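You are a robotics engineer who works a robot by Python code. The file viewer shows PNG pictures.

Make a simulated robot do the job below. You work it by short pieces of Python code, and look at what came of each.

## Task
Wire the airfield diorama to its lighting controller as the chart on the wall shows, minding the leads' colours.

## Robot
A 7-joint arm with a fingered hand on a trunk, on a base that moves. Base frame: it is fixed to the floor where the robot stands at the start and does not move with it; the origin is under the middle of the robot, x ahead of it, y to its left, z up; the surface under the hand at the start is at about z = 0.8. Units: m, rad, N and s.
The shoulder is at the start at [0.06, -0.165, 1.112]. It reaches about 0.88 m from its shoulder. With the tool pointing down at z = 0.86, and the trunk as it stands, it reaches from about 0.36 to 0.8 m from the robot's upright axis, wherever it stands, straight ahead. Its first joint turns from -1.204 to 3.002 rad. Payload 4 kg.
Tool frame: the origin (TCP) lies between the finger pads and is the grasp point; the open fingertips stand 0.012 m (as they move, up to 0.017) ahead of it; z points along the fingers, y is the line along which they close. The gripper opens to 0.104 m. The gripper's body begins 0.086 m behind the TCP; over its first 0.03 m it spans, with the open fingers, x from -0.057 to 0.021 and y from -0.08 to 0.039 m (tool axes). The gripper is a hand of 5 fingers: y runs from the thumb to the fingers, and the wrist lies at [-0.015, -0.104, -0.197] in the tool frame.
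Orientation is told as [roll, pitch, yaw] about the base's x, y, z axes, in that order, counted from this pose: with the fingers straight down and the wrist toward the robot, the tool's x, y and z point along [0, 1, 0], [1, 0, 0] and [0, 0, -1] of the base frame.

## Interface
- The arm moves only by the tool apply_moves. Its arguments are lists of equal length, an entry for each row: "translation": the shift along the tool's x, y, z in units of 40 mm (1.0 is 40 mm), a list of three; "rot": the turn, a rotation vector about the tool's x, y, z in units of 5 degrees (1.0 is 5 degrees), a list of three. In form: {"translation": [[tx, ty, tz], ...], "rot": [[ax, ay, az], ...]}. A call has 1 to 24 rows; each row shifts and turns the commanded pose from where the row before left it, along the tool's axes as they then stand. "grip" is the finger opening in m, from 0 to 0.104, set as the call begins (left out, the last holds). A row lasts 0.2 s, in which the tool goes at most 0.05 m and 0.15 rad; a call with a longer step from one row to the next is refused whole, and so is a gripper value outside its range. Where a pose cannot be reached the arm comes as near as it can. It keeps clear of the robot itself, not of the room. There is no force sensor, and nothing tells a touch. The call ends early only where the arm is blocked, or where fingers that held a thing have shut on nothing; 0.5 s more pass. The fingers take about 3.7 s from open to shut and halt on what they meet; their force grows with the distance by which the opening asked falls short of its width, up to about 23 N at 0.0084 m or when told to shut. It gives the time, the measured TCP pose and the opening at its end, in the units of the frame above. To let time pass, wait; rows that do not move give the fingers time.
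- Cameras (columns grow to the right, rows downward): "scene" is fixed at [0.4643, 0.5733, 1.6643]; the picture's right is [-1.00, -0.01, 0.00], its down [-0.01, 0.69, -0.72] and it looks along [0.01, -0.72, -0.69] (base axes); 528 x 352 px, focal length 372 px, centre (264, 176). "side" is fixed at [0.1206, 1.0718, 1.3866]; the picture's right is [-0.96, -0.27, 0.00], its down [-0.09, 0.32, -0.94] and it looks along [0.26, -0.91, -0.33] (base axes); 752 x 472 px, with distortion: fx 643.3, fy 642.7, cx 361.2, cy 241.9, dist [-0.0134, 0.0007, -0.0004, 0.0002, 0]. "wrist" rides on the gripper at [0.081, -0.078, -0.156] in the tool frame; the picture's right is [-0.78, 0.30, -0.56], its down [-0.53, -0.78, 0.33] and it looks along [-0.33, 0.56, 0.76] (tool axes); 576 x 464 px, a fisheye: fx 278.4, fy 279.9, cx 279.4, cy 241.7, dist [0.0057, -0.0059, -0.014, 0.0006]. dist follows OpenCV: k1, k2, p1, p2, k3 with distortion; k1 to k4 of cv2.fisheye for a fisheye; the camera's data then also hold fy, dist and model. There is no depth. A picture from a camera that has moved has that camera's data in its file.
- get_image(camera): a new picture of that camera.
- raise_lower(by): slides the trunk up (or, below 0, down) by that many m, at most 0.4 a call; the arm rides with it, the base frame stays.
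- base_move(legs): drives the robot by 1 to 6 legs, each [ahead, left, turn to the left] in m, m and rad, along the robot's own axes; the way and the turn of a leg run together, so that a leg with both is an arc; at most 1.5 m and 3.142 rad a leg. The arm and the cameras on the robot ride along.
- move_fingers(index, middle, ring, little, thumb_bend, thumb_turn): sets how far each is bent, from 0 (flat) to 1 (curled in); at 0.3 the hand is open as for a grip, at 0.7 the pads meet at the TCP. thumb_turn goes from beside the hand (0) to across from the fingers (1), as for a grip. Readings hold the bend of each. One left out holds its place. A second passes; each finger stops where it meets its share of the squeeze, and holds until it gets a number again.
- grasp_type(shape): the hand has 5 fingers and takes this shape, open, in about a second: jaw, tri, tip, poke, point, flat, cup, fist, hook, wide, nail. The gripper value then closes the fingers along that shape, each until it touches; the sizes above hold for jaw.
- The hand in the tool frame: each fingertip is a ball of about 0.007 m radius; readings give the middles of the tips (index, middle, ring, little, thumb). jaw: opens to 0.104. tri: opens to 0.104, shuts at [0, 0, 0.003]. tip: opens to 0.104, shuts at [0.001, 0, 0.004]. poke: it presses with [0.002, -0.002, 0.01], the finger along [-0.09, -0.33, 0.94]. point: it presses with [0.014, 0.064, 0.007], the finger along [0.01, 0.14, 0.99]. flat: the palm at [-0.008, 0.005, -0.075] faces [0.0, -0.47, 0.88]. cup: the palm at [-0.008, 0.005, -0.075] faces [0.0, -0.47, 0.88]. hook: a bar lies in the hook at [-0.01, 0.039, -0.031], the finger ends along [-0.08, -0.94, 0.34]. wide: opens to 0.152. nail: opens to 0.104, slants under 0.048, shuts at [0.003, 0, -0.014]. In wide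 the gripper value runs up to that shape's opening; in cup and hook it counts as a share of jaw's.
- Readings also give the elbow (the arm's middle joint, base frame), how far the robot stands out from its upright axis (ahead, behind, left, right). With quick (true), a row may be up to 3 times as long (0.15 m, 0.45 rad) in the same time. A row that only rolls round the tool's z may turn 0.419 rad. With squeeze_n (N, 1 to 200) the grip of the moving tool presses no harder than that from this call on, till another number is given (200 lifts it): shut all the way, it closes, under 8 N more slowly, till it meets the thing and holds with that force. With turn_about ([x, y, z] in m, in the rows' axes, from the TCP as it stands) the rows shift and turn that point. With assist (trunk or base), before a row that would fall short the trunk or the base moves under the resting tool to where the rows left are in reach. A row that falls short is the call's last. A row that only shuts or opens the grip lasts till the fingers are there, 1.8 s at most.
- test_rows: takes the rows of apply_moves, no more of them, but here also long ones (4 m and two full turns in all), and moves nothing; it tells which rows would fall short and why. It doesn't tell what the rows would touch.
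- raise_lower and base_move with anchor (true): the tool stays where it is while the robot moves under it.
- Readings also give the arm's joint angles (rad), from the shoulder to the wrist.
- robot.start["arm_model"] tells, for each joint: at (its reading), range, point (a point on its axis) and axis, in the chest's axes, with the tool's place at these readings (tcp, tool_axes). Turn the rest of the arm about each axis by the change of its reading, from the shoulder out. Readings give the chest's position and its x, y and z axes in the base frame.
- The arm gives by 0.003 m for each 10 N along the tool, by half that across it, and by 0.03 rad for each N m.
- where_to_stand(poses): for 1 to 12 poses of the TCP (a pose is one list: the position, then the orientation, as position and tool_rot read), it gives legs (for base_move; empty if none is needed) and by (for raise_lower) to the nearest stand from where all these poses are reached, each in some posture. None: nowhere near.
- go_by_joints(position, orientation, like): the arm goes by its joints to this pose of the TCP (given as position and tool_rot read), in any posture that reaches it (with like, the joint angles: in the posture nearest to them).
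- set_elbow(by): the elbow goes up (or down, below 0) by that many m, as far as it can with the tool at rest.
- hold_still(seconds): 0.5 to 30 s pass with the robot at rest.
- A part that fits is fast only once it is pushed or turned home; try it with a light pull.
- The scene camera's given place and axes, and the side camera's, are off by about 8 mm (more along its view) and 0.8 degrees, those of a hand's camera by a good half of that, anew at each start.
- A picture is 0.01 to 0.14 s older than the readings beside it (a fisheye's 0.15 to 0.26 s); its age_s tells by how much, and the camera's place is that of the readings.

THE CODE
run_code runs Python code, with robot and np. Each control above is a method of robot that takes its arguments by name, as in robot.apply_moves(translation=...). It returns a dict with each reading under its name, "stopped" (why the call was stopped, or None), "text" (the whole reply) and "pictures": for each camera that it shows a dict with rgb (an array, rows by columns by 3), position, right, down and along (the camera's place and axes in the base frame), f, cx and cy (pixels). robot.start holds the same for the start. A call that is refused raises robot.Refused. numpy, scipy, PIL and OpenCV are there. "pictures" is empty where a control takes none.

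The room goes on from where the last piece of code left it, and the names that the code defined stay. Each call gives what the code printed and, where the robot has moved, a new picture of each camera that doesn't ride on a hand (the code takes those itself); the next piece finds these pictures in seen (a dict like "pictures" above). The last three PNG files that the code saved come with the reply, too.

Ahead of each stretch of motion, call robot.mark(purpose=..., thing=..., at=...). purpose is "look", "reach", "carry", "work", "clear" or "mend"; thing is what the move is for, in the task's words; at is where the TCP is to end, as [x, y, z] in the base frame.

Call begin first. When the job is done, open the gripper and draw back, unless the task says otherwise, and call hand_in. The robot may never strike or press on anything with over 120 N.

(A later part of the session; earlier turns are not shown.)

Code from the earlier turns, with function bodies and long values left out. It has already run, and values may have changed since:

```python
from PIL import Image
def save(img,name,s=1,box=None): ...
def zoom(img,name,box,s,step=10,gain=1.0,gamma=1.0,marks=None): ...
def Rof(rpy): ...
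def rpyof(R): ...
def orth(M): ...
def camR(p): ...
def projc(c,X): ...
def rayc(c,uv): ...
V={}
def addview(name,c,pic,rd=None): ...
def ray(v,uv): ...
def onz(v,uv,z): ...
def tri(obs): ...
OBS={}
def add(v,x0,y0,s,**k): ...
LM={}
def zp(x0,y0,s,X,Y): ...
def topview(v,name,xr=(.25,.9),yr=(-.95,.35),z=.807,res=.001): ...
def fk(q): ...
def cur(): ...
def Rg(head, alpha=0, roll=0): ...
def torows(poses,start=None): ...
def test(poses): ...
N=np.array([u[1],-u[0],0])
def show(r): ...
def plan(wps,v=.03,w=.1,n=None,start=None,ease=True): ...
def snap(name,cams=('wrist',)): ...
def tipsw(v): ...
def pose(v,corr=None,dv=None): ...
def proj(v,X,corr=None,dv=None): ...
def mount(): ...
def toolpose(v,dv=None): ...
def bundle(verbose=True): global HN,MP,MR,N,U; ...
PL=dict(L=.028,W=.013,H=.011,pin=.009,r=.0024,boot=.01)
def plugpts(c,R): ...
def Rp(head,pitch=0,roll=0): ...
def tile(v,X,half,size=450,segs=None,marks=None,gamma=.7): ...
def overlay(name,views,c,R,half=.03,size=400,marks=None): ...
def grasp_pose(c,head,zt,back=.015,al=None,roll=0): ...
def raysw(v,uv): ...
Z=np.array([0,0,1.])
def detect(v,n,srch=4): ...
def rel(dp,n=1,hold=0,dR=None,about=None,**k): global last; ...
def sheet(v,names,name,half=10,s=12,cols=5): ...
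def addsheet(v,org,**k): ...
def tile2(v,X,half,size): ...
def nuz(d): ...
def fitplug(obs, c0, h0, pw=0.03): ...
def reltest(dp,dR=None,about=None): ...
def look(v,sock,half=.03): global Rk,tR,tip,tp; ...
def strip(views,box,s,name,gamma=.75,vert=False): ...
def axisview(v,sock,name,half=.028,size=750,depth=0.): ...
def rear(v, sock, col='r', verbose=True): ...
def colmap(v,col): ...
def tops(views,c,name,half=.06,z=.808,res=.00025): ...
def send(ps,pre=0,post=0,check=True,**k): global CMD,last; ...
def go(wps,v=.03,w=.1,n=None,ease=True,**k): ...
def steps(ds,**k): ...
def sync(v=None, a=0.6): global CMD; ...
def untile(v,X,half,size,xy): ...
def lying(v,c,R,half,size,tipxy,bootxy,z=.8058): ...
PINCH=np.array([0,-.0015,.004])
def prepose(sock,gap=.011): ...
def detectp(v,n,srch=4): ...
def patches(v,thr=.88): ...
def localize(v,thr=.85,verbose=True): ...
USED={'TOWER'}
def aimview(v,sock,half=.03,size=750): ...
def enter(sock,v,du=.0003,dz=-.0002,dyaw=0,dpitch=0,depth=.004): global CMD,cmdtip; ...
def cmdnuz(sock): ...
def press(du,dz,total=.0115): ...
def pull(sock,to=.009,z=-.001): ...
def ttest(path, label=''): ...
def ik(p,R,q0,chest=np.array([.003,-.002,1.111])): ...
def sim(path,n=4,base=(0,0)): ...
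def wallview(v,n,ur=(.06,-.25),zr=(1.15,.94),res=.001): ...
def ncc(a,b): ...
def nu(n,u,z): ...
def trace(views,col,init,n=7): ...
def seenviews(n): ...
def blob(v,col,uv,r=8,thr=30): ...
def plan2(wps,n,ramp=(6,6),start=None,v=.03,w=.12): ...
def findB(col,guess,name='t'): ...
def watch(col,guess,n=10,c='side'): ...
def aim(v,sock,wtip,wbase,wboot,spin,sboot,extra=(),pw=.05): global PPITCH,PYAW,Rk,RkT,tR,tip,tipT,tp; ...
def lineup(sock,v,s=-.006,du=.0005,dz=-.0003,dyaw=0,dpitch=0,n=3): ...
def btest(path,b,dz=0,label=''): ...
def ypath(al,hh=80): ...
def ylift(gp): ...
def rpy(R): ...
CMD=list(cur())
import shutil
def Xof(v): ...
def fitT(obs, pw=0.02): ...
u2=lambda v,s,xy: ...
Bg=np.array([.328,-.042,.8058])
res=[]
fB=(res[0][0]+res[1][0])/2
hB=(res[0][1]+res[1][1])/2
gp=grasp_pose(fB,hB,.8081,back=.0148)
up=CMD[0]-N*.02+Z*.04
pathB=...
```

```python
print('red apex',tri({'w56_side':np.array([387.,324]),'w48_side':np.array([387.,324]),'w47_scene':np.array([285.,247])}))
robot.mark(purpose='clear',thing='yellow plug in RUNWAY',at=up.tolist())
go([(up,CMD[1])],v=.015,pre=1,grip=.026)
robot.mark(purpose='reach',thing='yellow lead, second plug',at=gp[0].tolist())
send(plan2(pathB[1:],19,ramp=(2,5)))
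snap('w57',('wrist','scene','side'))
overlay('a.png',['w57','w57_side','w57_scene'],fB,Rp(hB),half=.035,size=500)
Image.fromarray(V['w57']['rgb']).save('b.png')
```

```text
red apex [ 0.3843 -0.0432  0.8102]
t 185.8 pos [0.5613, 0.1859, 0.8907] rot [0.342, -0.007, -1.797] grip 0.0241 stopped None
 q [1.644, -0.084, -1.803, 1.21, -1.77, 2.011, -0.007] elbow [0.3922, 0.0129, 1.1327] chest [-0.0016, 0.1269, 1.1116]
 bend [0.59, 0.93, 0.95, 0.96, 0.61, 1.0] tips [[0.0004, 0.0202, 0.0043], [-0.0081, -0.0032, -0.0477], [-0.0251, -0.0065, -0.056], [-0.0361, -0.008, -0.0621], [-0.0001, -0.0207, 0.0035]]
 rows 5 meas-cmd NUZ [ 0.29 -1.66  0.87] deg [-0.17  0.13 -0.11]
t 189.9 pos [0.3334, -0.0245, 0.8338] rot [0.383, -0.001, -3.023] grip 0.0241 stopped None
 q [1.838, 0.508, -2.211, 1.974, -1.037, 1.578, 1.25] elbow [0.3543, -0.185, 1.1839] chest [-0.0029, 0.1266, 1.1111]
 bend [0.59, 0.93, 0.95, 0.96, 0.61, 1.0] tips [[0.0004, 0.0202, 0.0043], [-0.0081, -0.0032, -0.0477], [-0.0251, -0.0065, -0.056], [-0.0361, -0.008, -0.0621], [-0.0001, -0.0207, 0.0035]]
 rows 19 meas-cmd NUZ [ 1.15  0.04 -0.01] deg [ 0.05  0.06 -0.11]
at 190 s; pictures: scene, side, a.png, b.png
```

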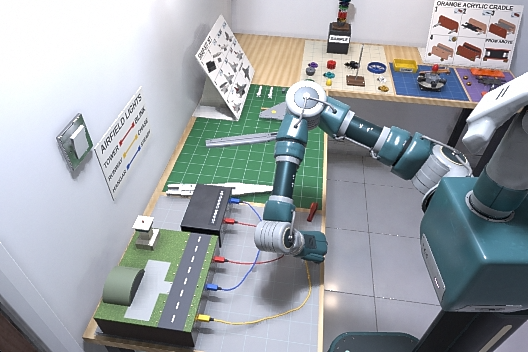

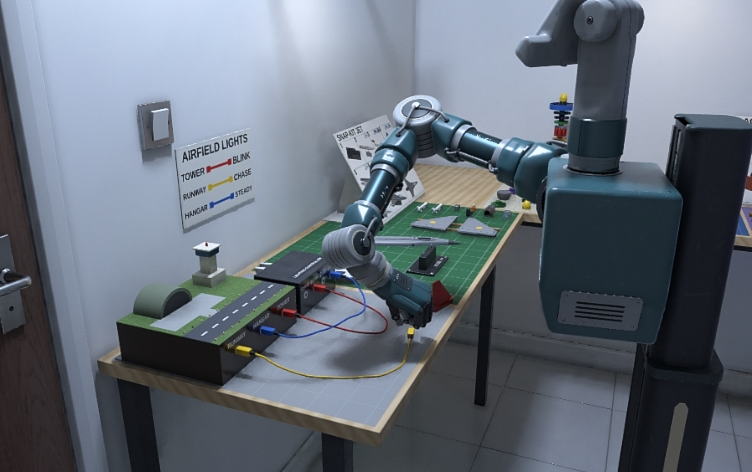

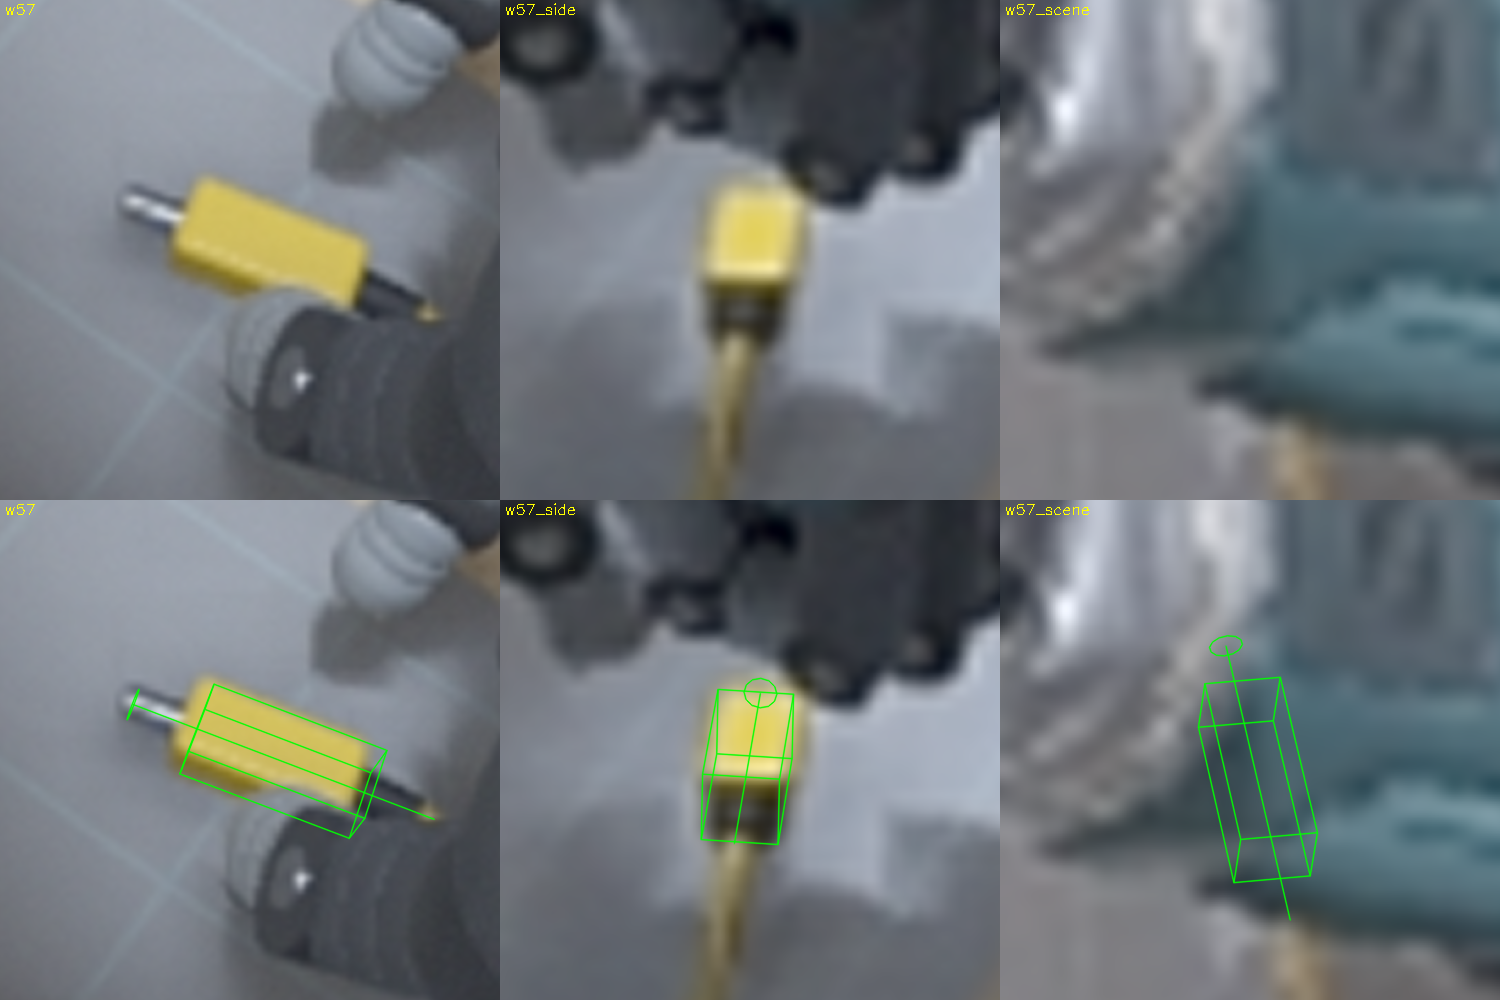

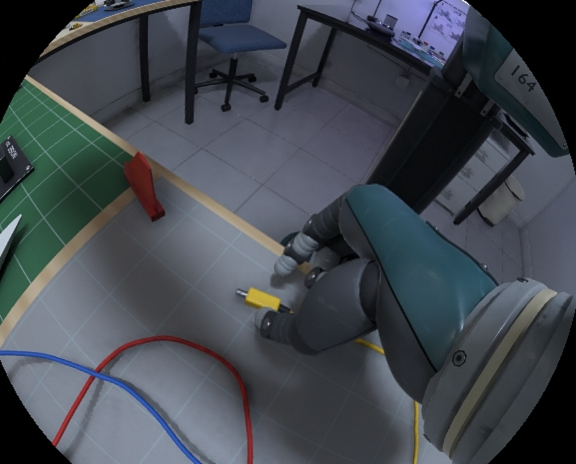

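```python
fB2,hB2=lying('w57',fB,Rp(hB),.035,500,(120,197),(424,311))
sync(None,1.0)
gp=grasp_pose(fB2,hB2,.8081,back=.0155);print(gp[0],gp[0]-CMD[0])
go([gp],v=.01,n=4)
send([],pre=1,grip=0.0,squeeze_n=15,check=False)
snap('w58',('wrist','scene','side'))
overlay('a.png',['w58','w58_side'],fB2,Rp(hB2),half=.035,size=550)
```

```text
len 0.04531371556664719 head -82.68002612468389 front [ 0.3356 -0.0424  0.8058]
[ 0.3319 -0.0257  0.8118] [-0.0015 -0.0012 -0.022 ]
t 191.1 pos [0.3304, -0.0256, 0.8133] rot [0.381, -0.002, -3.014] grip 0.0241 stopped None
 q [1.794, 0.497, -2.229, 1.963, -1.079, 1.548, 1.248] elbow [0.3577, -0.1819, 1.1689] chest [-0.0029, 0.1267, 1.1111]
 bend [0.59, 0.93, 0.95, 0.96, 0.61, 1.0] tips [[0.0004, 0.0202, 0.0043], [-0.0081, -0.0032, -0.0477], [-0.0251, -0.0065, -0.056], [-0.0361, -0.008, -0.0621], [-0.0001, -0.0207, 0.0035]]
 rows 4 meas-cmd NUZ [-1.55 -0.06  1.49] deg [ 0.15  0.14 -0.01]
t 192.6 pos [0.3303, -0.0257, 0.8133] rot [0.379, 0.0, -3.016] grip 0.0055 stopped None
 q [1.794, 0.497, -2.229, 1.963, -1.079, 1.546, 1.248] elbow [0.3561, -0.1867, 1.1672] chest [-0.0029, 0.1267, 1.1111]
 bend [0.67, 0.97, 0.99, 1.0, 0.67, 1.0] tips [[0.0013, 0.0093, 0.0041], [-0.0078, -0.0034, -0.053], [-0.0247, -0.0067, -0.0611], [-0.0357, -0.0076, -0.066], [-0.0018, -0.0119, 0.0034]]
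 rows 1 meas-cmd NUZ [-1.64 -0.18  1.49] deg [ 0.28  0.04 -0.12]
at 193 s; pictures: scene, side, a.png
```

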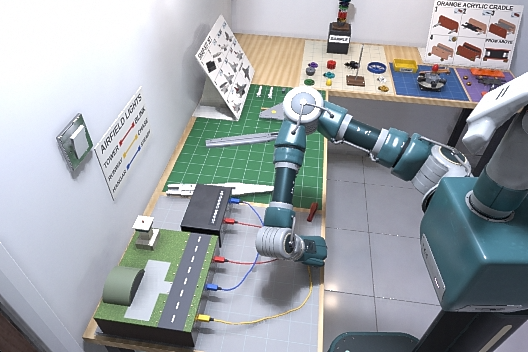

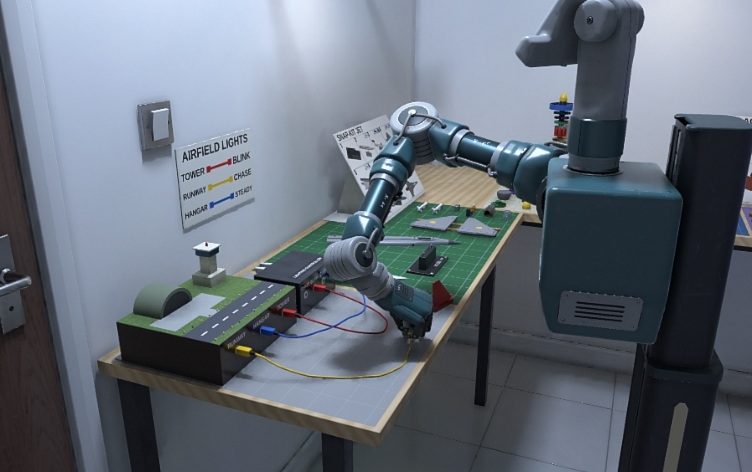

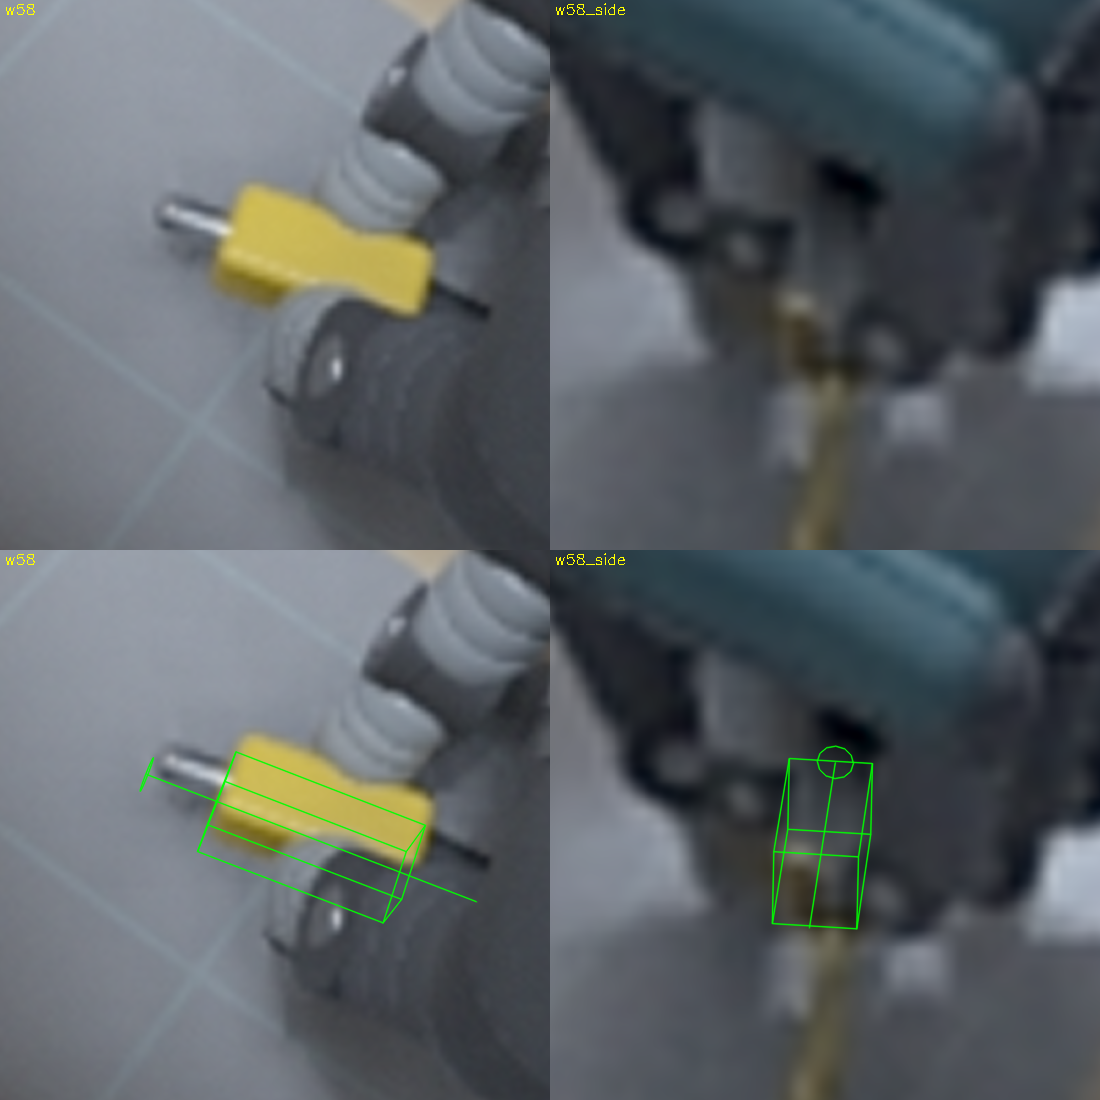

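```python
f3,h3=lying('w58',fB2,Rp(hB2),.035,550,(157,207),(486,320))
tp,tR=toolpose('w58');RkT=tR.T@Rp(h3);tipT=tR.T@(f3+Rp(h3)[:,0]*PL['pin']-tp);print(tipT)
pp=prepose('CHASE')
robot.mark(purpose='carry',thing='yellow lead, second plug to CHASE',at=pp[0].tolist())
pa=prepose('CHASE',.03)
send(plan2([(CMD[0]+[.003,0,.045],CMD[1]),(np.array([.39,-.04,.915]),Rg(-55,22)),(np.array([.47,-.055,.905]),Rg(-22,22)),(pa[0]+Z*.008,pa[1]),pp],21,ramp=(3,5)))
look('w59','CHASE')
shutil.copy('a.png','b.png')
ut=aimview('w59','CHASE',.035)
Image.fromarray(V['w59']['rgb']).save('c.png')
```

```text
len 0.04468711706718501 head -80.30150642556234 front [ 0.3325 -0.0424  0.8058]
[ 0.0219 -0.002   0.0159]
t 197.9 pos [0.5246, -0.0631, 0.8526] rot [0.382, -0.001, -1.749] grip 0.0055 stopped None
 q [1.909, 0.52, -2.258, 1.894, -1.829, 1.634, 0.073] elbow [0.3437, -0.191, 1.1999] chest [-0.0018, 0.127, 1.1132]
 bend [0.67, 1.0, 1.0, 1.0, 0.67, 1.0] tips [[0.0013, 0.0093, 0.0041], [-0.0077, -0.0017, -0.0581], [-0.0249, -0.0048, -0.0645], [-0.0371, -0.0059, -0.0698], [-0.0002, -0.012, 0.0022]]
 rows 21 meas-cmd NUZ [-1.05  0.11  1.87] deg [-0.05 -0.15 -0.27]
w59 ['T0', 'T1', 'T2', 'T3', 'T4', 'd6', 'd7', 'd8'] max res px 0.31 tool [ 0.5251 -0.0644  0.8515] read [ 0.5246 -0.0631  0.8526] tool-cmd [-0.37 -1.14  0.76]
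tip if rigid [-11.35  -1.27   0.82] axis [999.99  -4.76   2.31]
at 198 s; pictures: scene, side, b.png, a.png, c.png
```

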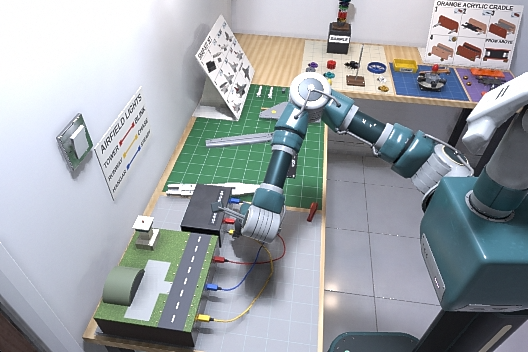

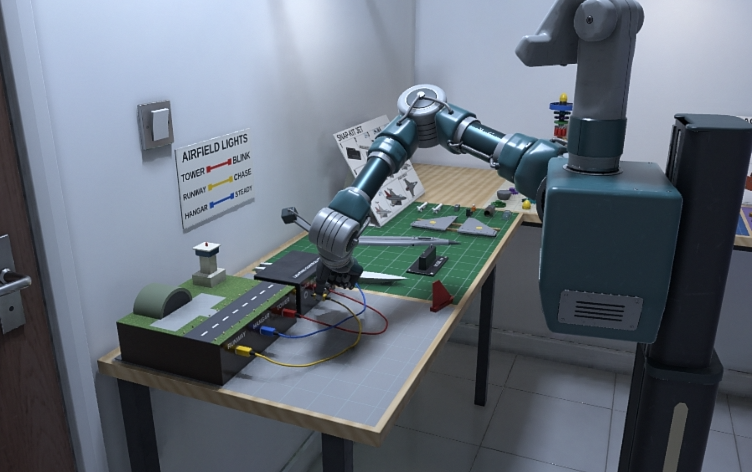

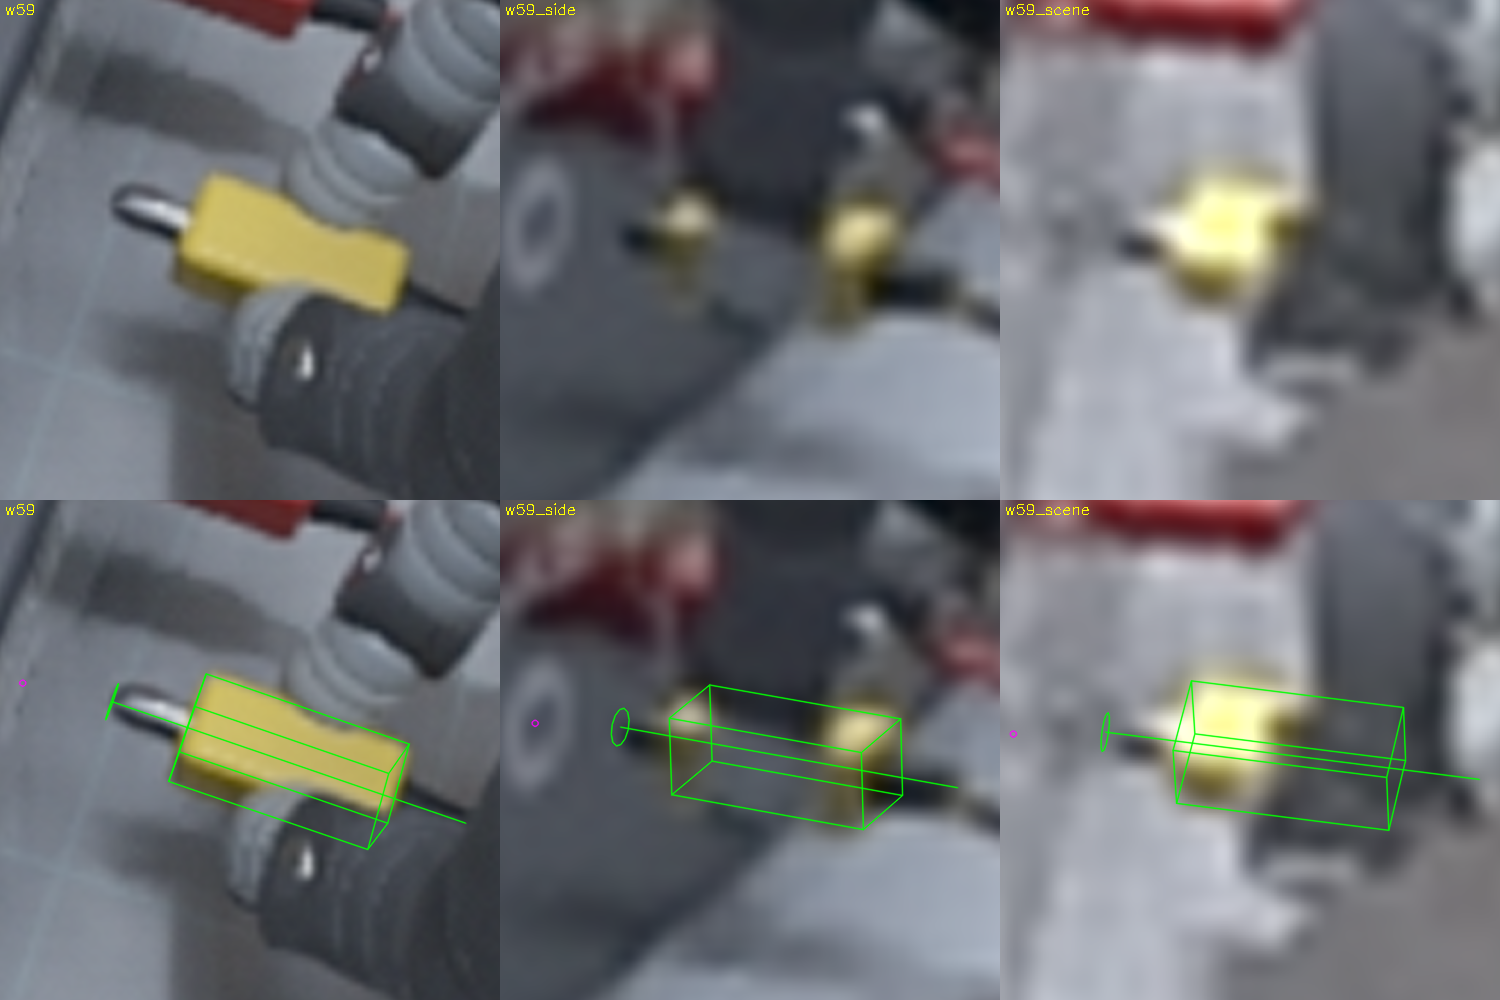

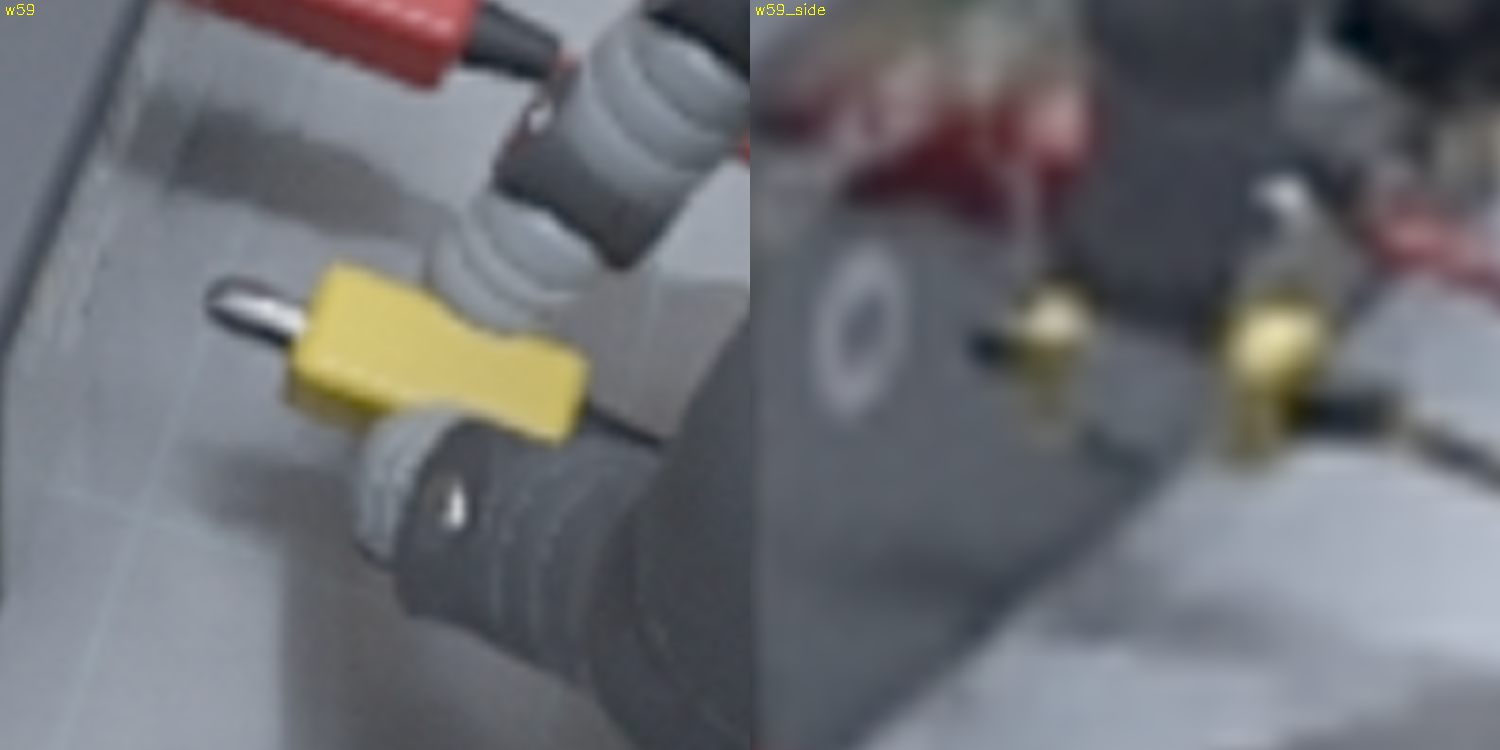

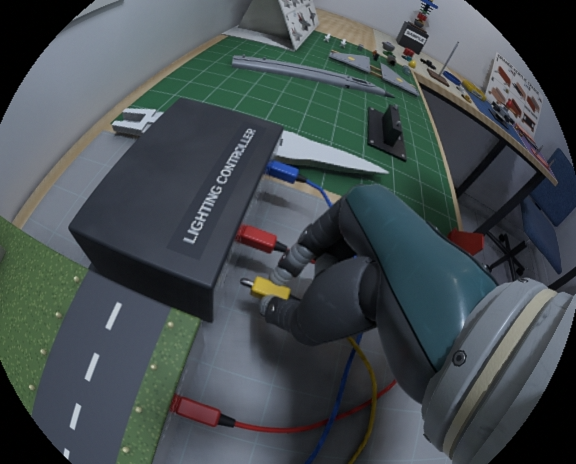

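```python
ex=[('w59_side',(-.002,),ut('w59_side',(1050-750,357)),.35),('w59_side',(-.023,),ut('w59_side',(1268-750,383)),.35)]
aim('w59','CHASE',(206,298),(296,328),(612,437),(990-750,344),(1350-750,410),extra=ex,pw=.3)
for v in('w48','w49'):
    p,d=ray(v,OBS['CHASE'][v]);s=(LM['CHASE']-p)@N/(d@N);print(v,nuz(p+s*d-LM['CHASE']))
```

```text
res [ 0.1 -0.3  0.3 -0.1 -0.4  1.1 -0.  -0.6 -0.1] sd [0.281  0.3376 0.6074 0.9787 1.5981]
yaw -0.43678143036777417 pitch -0.3955625630611694 tip [-10.83  -1.96  -0.23] tipT [ 0.0221 -0.0013  0.0171] tips in plug frame [-15.0346  -9.6324   4.15  ] [-16.2982  11.736    5.3101]
w48 [0.   0.51 0.12]
w49 [-0.    0.33 -0.03]
at 198 s; pictures: a.png
```

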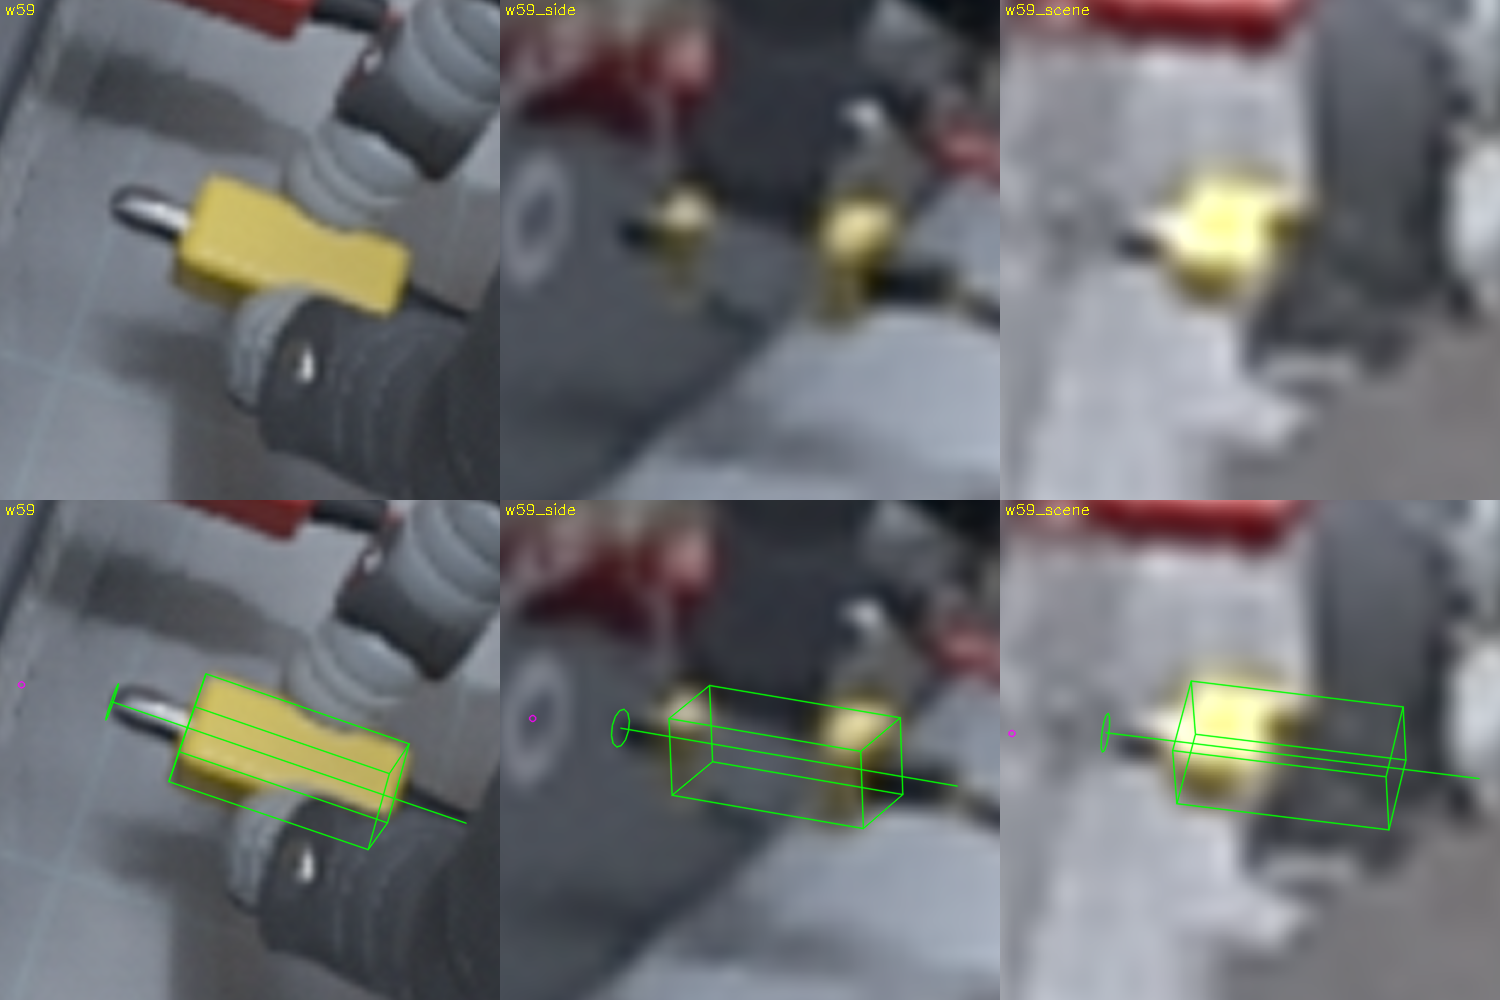

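```python
enter('CHASE','w59',du=.0011,dz=-.0001,dyaw=0,dpitch=0)
look('w60','CHASE');axisview('w60','CHASE','b.png',depth=.0055);rear('w60','CHASE','y');print(cmdnuz('CHASE'))
```

```text
t 199.4 pos [0.5383, -0.0616, 0.8524] rot [0.376, -0.003, -1.743] grip 0.0036 stopped None
 q [1.901, 0.504, -2.251, 1.838, -1.826, 1.625, 0.026] elbow [0.3478, -0.1858, 1.1982] chest [-0.0026, 0.126, 1.1132]
 bend [0.67, 1.0, 1.0, 1.0, 0.67, 1.0] tips [[0.0013, 0.0093, 0.0041], [-0.0074, -0.0019, -0.0592], [-0.0247, -0.0038, -0.065], [-0.0371, -0.0059, -0.0698], [0.0011, -0.0114, 0.0024]]
 rows 6 meas-cmd NUZ [-2.12  1.47  0.78] deg [-0.02  0.33  0.35]
w60 ['T0', 'T1', 'T2', 'T3', 'T4', 'd6', 'd7', 'd8'] max res px 0.4 tool [ 0.5383 -0.062   0.8528] read [ 0.5383 -0.0616  0.8524] tool-cmd [-2.05  1.05  1.17]
tip if rigid [1.9  2.17 0.89] axis [999.89  -6.82 -13.49]
w60 rear edge mm [33.5 33.7 33.7 33.6 33.6]
[ 4.   1.1 -0.1]
at 199 s; pictures: scene, side, a.png, b.png
```

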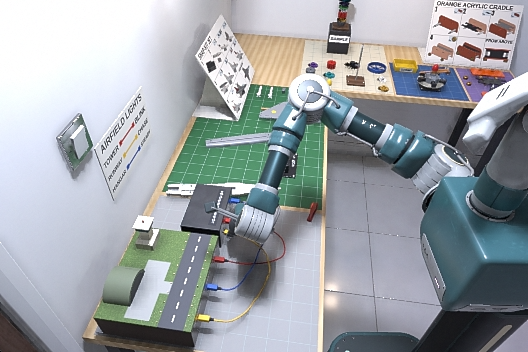

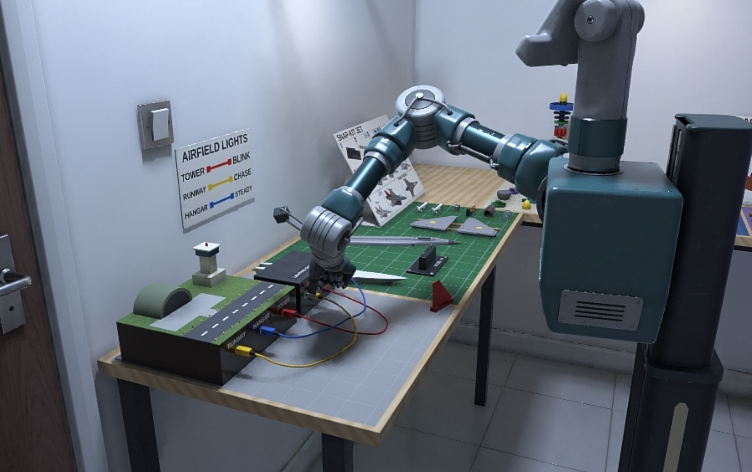

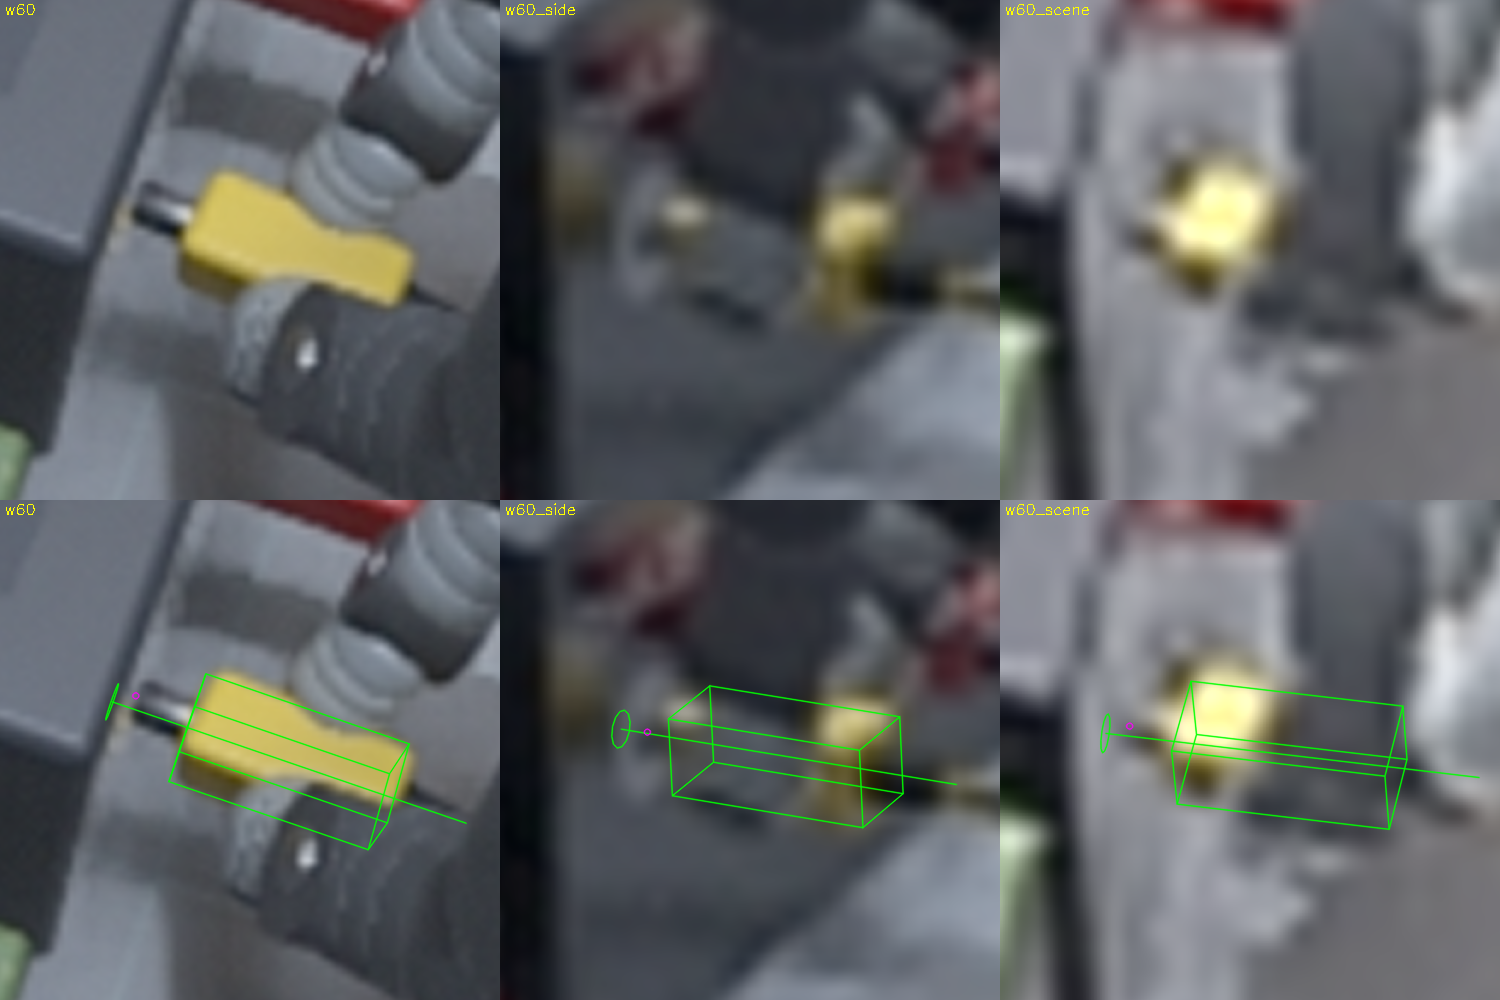

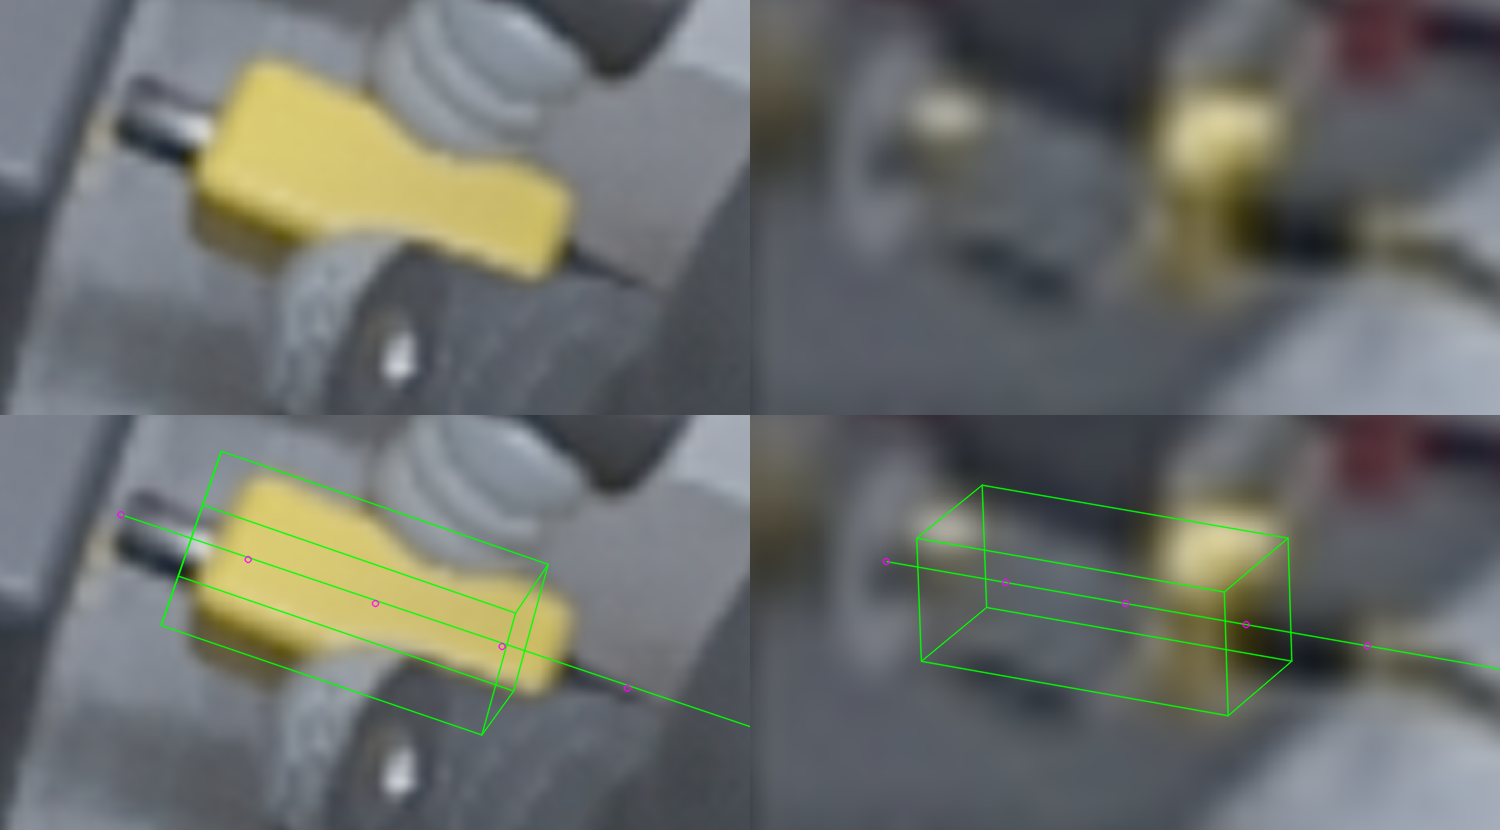

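```python
press(0,0,.0142)
look('w61','CHASE');axisview('w61','CHASE','b.png',depth=.0);rear('w61','CHASE','y');print(cmdnuz('CHASE'))
```

```text
t 201.0 pos [0.5471, -0.0655, 0.8521] rot [0.369, -0.005, -1.746] grip 0.0039 stopped None
 q [1.89, 0.496, -2.251, 1.789, -1.824, 1.616, -0.012] elbow [0.3509, -0.1845, 1.1983] chest [-0.0046, 0.1257, 1.1128]
 bend [0.66, 1.0, 1.0, 1.0, 0.67, 1.0] tips [[0.0013, 0.0098, 0.0057], [-0.0074, -0.0019, -0.0592], [-0.0247, -0.0038, -0.065], [-0.0371, -0.0059, -0.0698], [-0.0022, -0.0101, 0.0018]]
 rows 7 meas-cmd NUZ [-7.09 -1.25  1.48] deg [-0.06  0.75  0.17]
w61 ['T0', 'T1', 'T2', 'T3', 'T4', 'd6', 'd7', 'd8'] max res px 0.26 tool [ 0.5476 -0.0647  0.8513] read [ 0.5471 -0.0655  0.8521] tool-cmd [-6.7  -0.39  0.7 ]
tip if rigid [11.4   0.75 -0.74] axis [999.79  -4.96 -19.68]
w61 rear edge mm [25.9 26.  26.1 26.  25.8]
[18.2  1.1 -1.1]
at 201 s; pictures: scene, side, a.png, b.png
```

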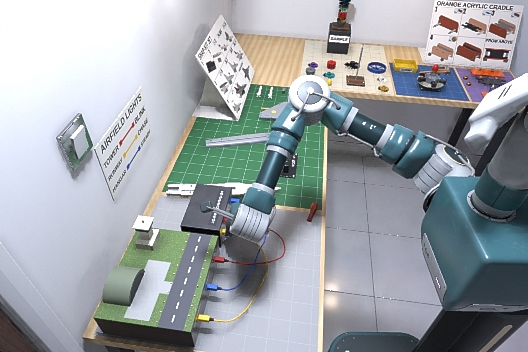

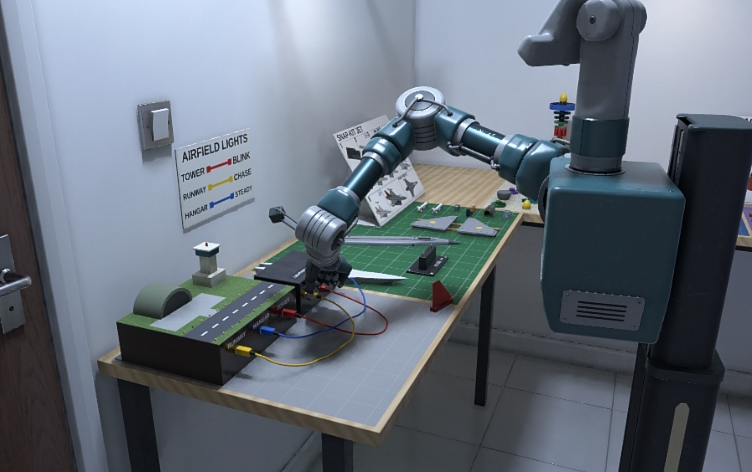

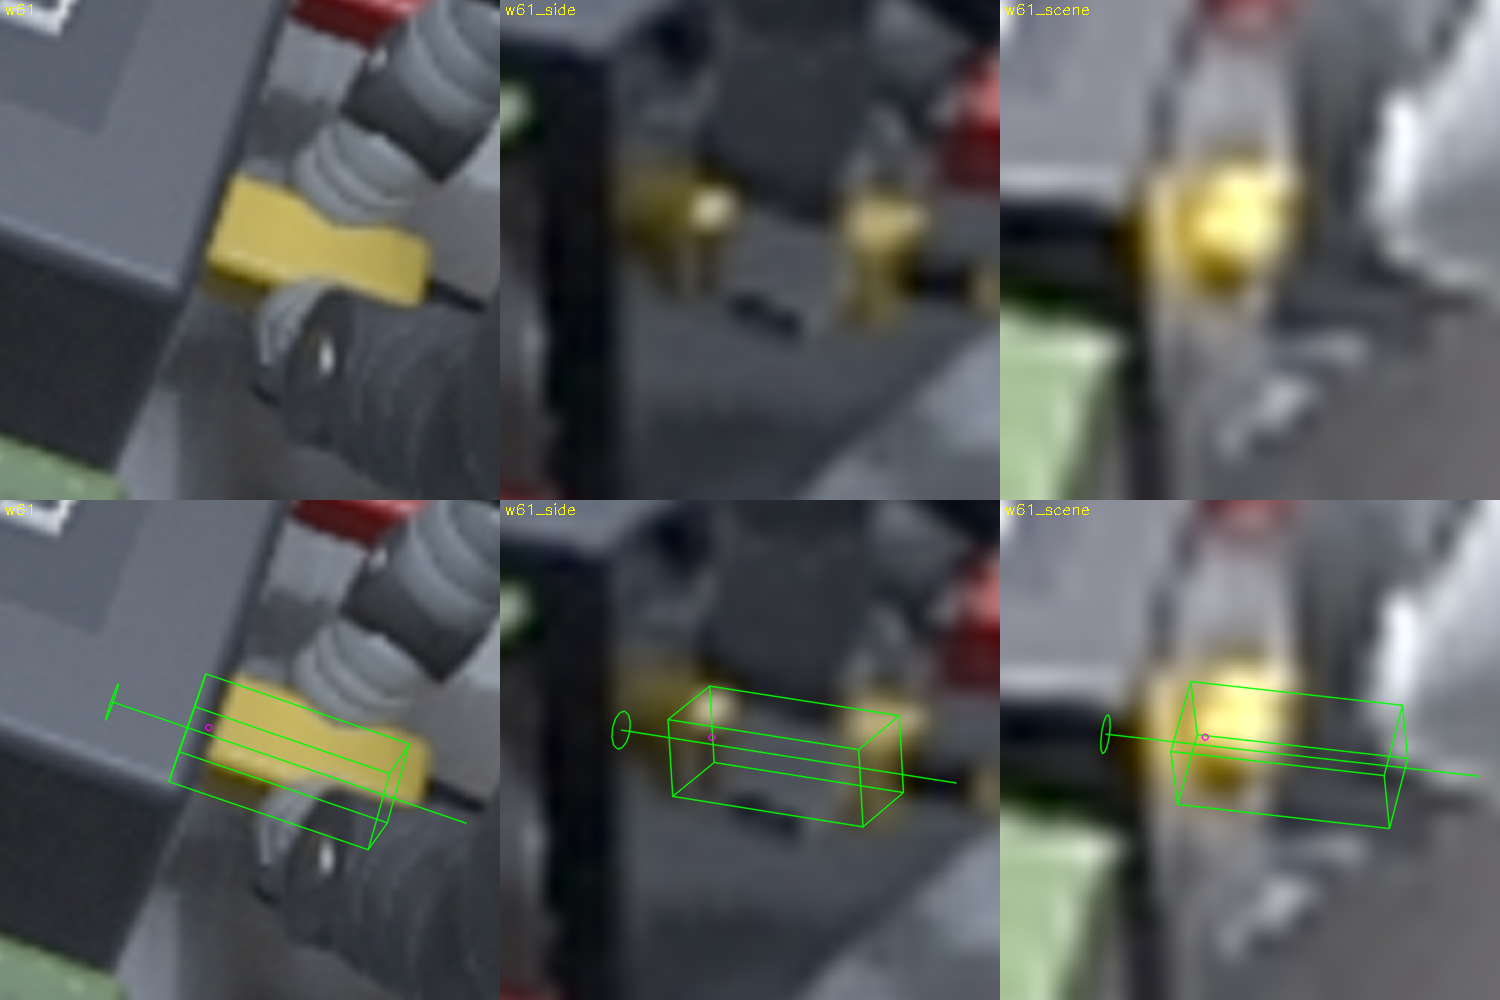

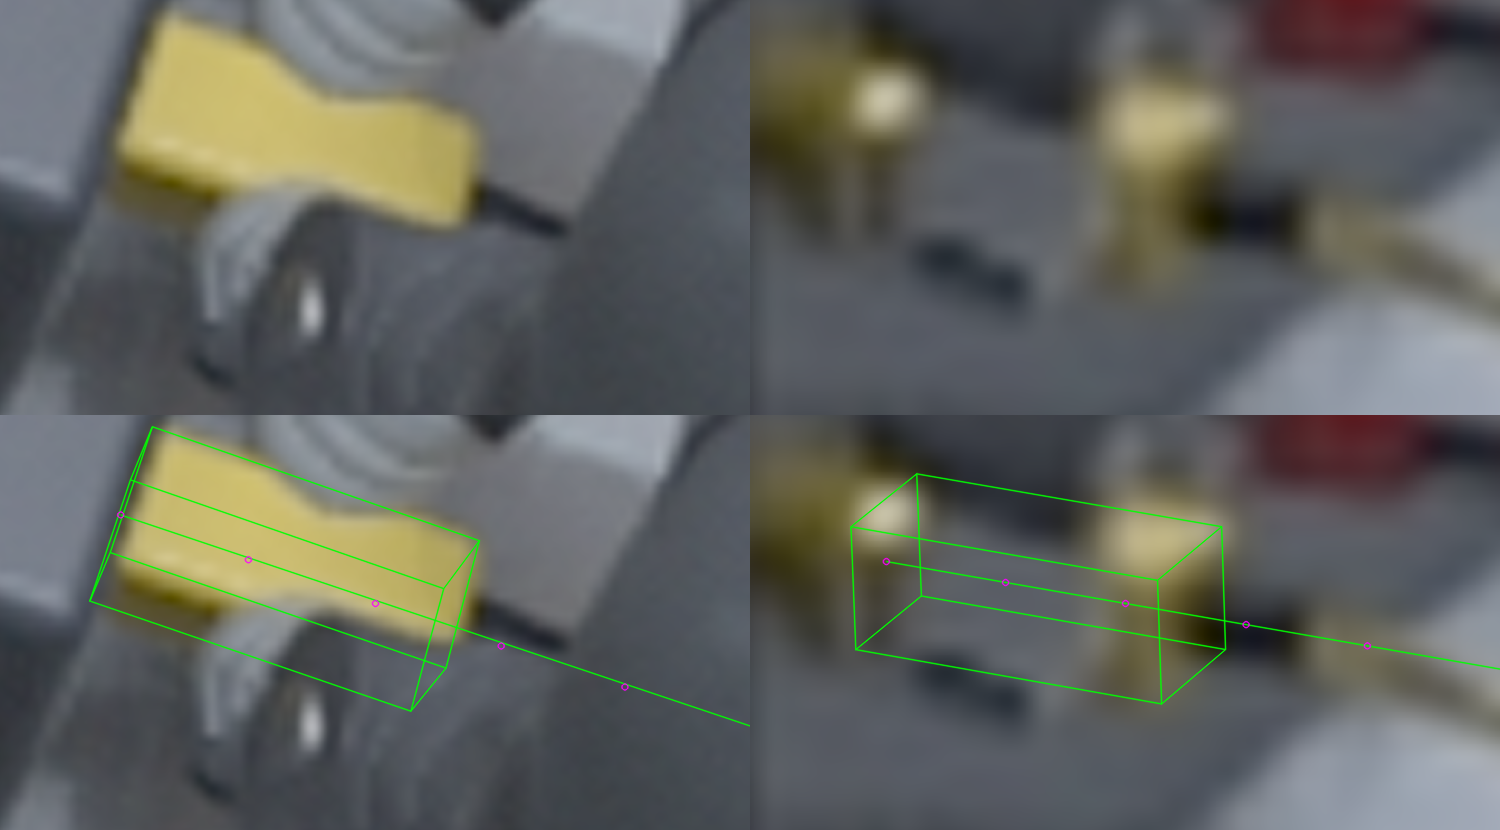

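```python
pull('CHASE',.009,-.0008)
look('w62','CHASE');axisview('w62','CHASE','b.png',depth=.0);rear('w62','CHASE','y');print(cmdnuz('CHASE'))
```

```text
t 201.9 pos [0.5462, -0.0644, 0.8515] rot [0.378, -0.005, -1.745] grip 0.0039 stopped None
 q [1.894, 0.501, -2.251, 1.813, -1.831, 1.62, 0.01] elbow [0.348, -0.1886, 1.1951] chest [-0.0022, 0.1261, 1.1119]
 bend [0.66, 1.0, 1.0, 1.0, 0.67, 1.0] tips [[0.0013, 0.0098, 0.0057], [-0.0074, -0.0019, -0.0592], [-0.0247, -0.0038, -0.065], [-0.0371, -0.0059, -0.0698], [0.0, -0.0105, 0.0021]]
 rows 3 meas-cmd NUZ [ 1.08 -0.27  0.58] deg [-0.15  0.24  0.23]
w62 ['T0', 'T1', 'T2', 'T3', 'T4', 'd6', 'd7', 'd8'] max res px 0.25 tool [ 0.5462 -0.0647  0.8512] read [ 0.5462 -0.0644  0.8515] tool-cmd [ 1.13 -0.57  0.24]
tip if rigid [10.09  0.63 -0.69] axis [999.93  -2.83 -11.58]
w62 rear edge mm [25.9 26.  26.  25.9 25.7]
[ 9.   1.1 -0.8]
at 202 s; pictures: scene, side, a.png, b.png
```

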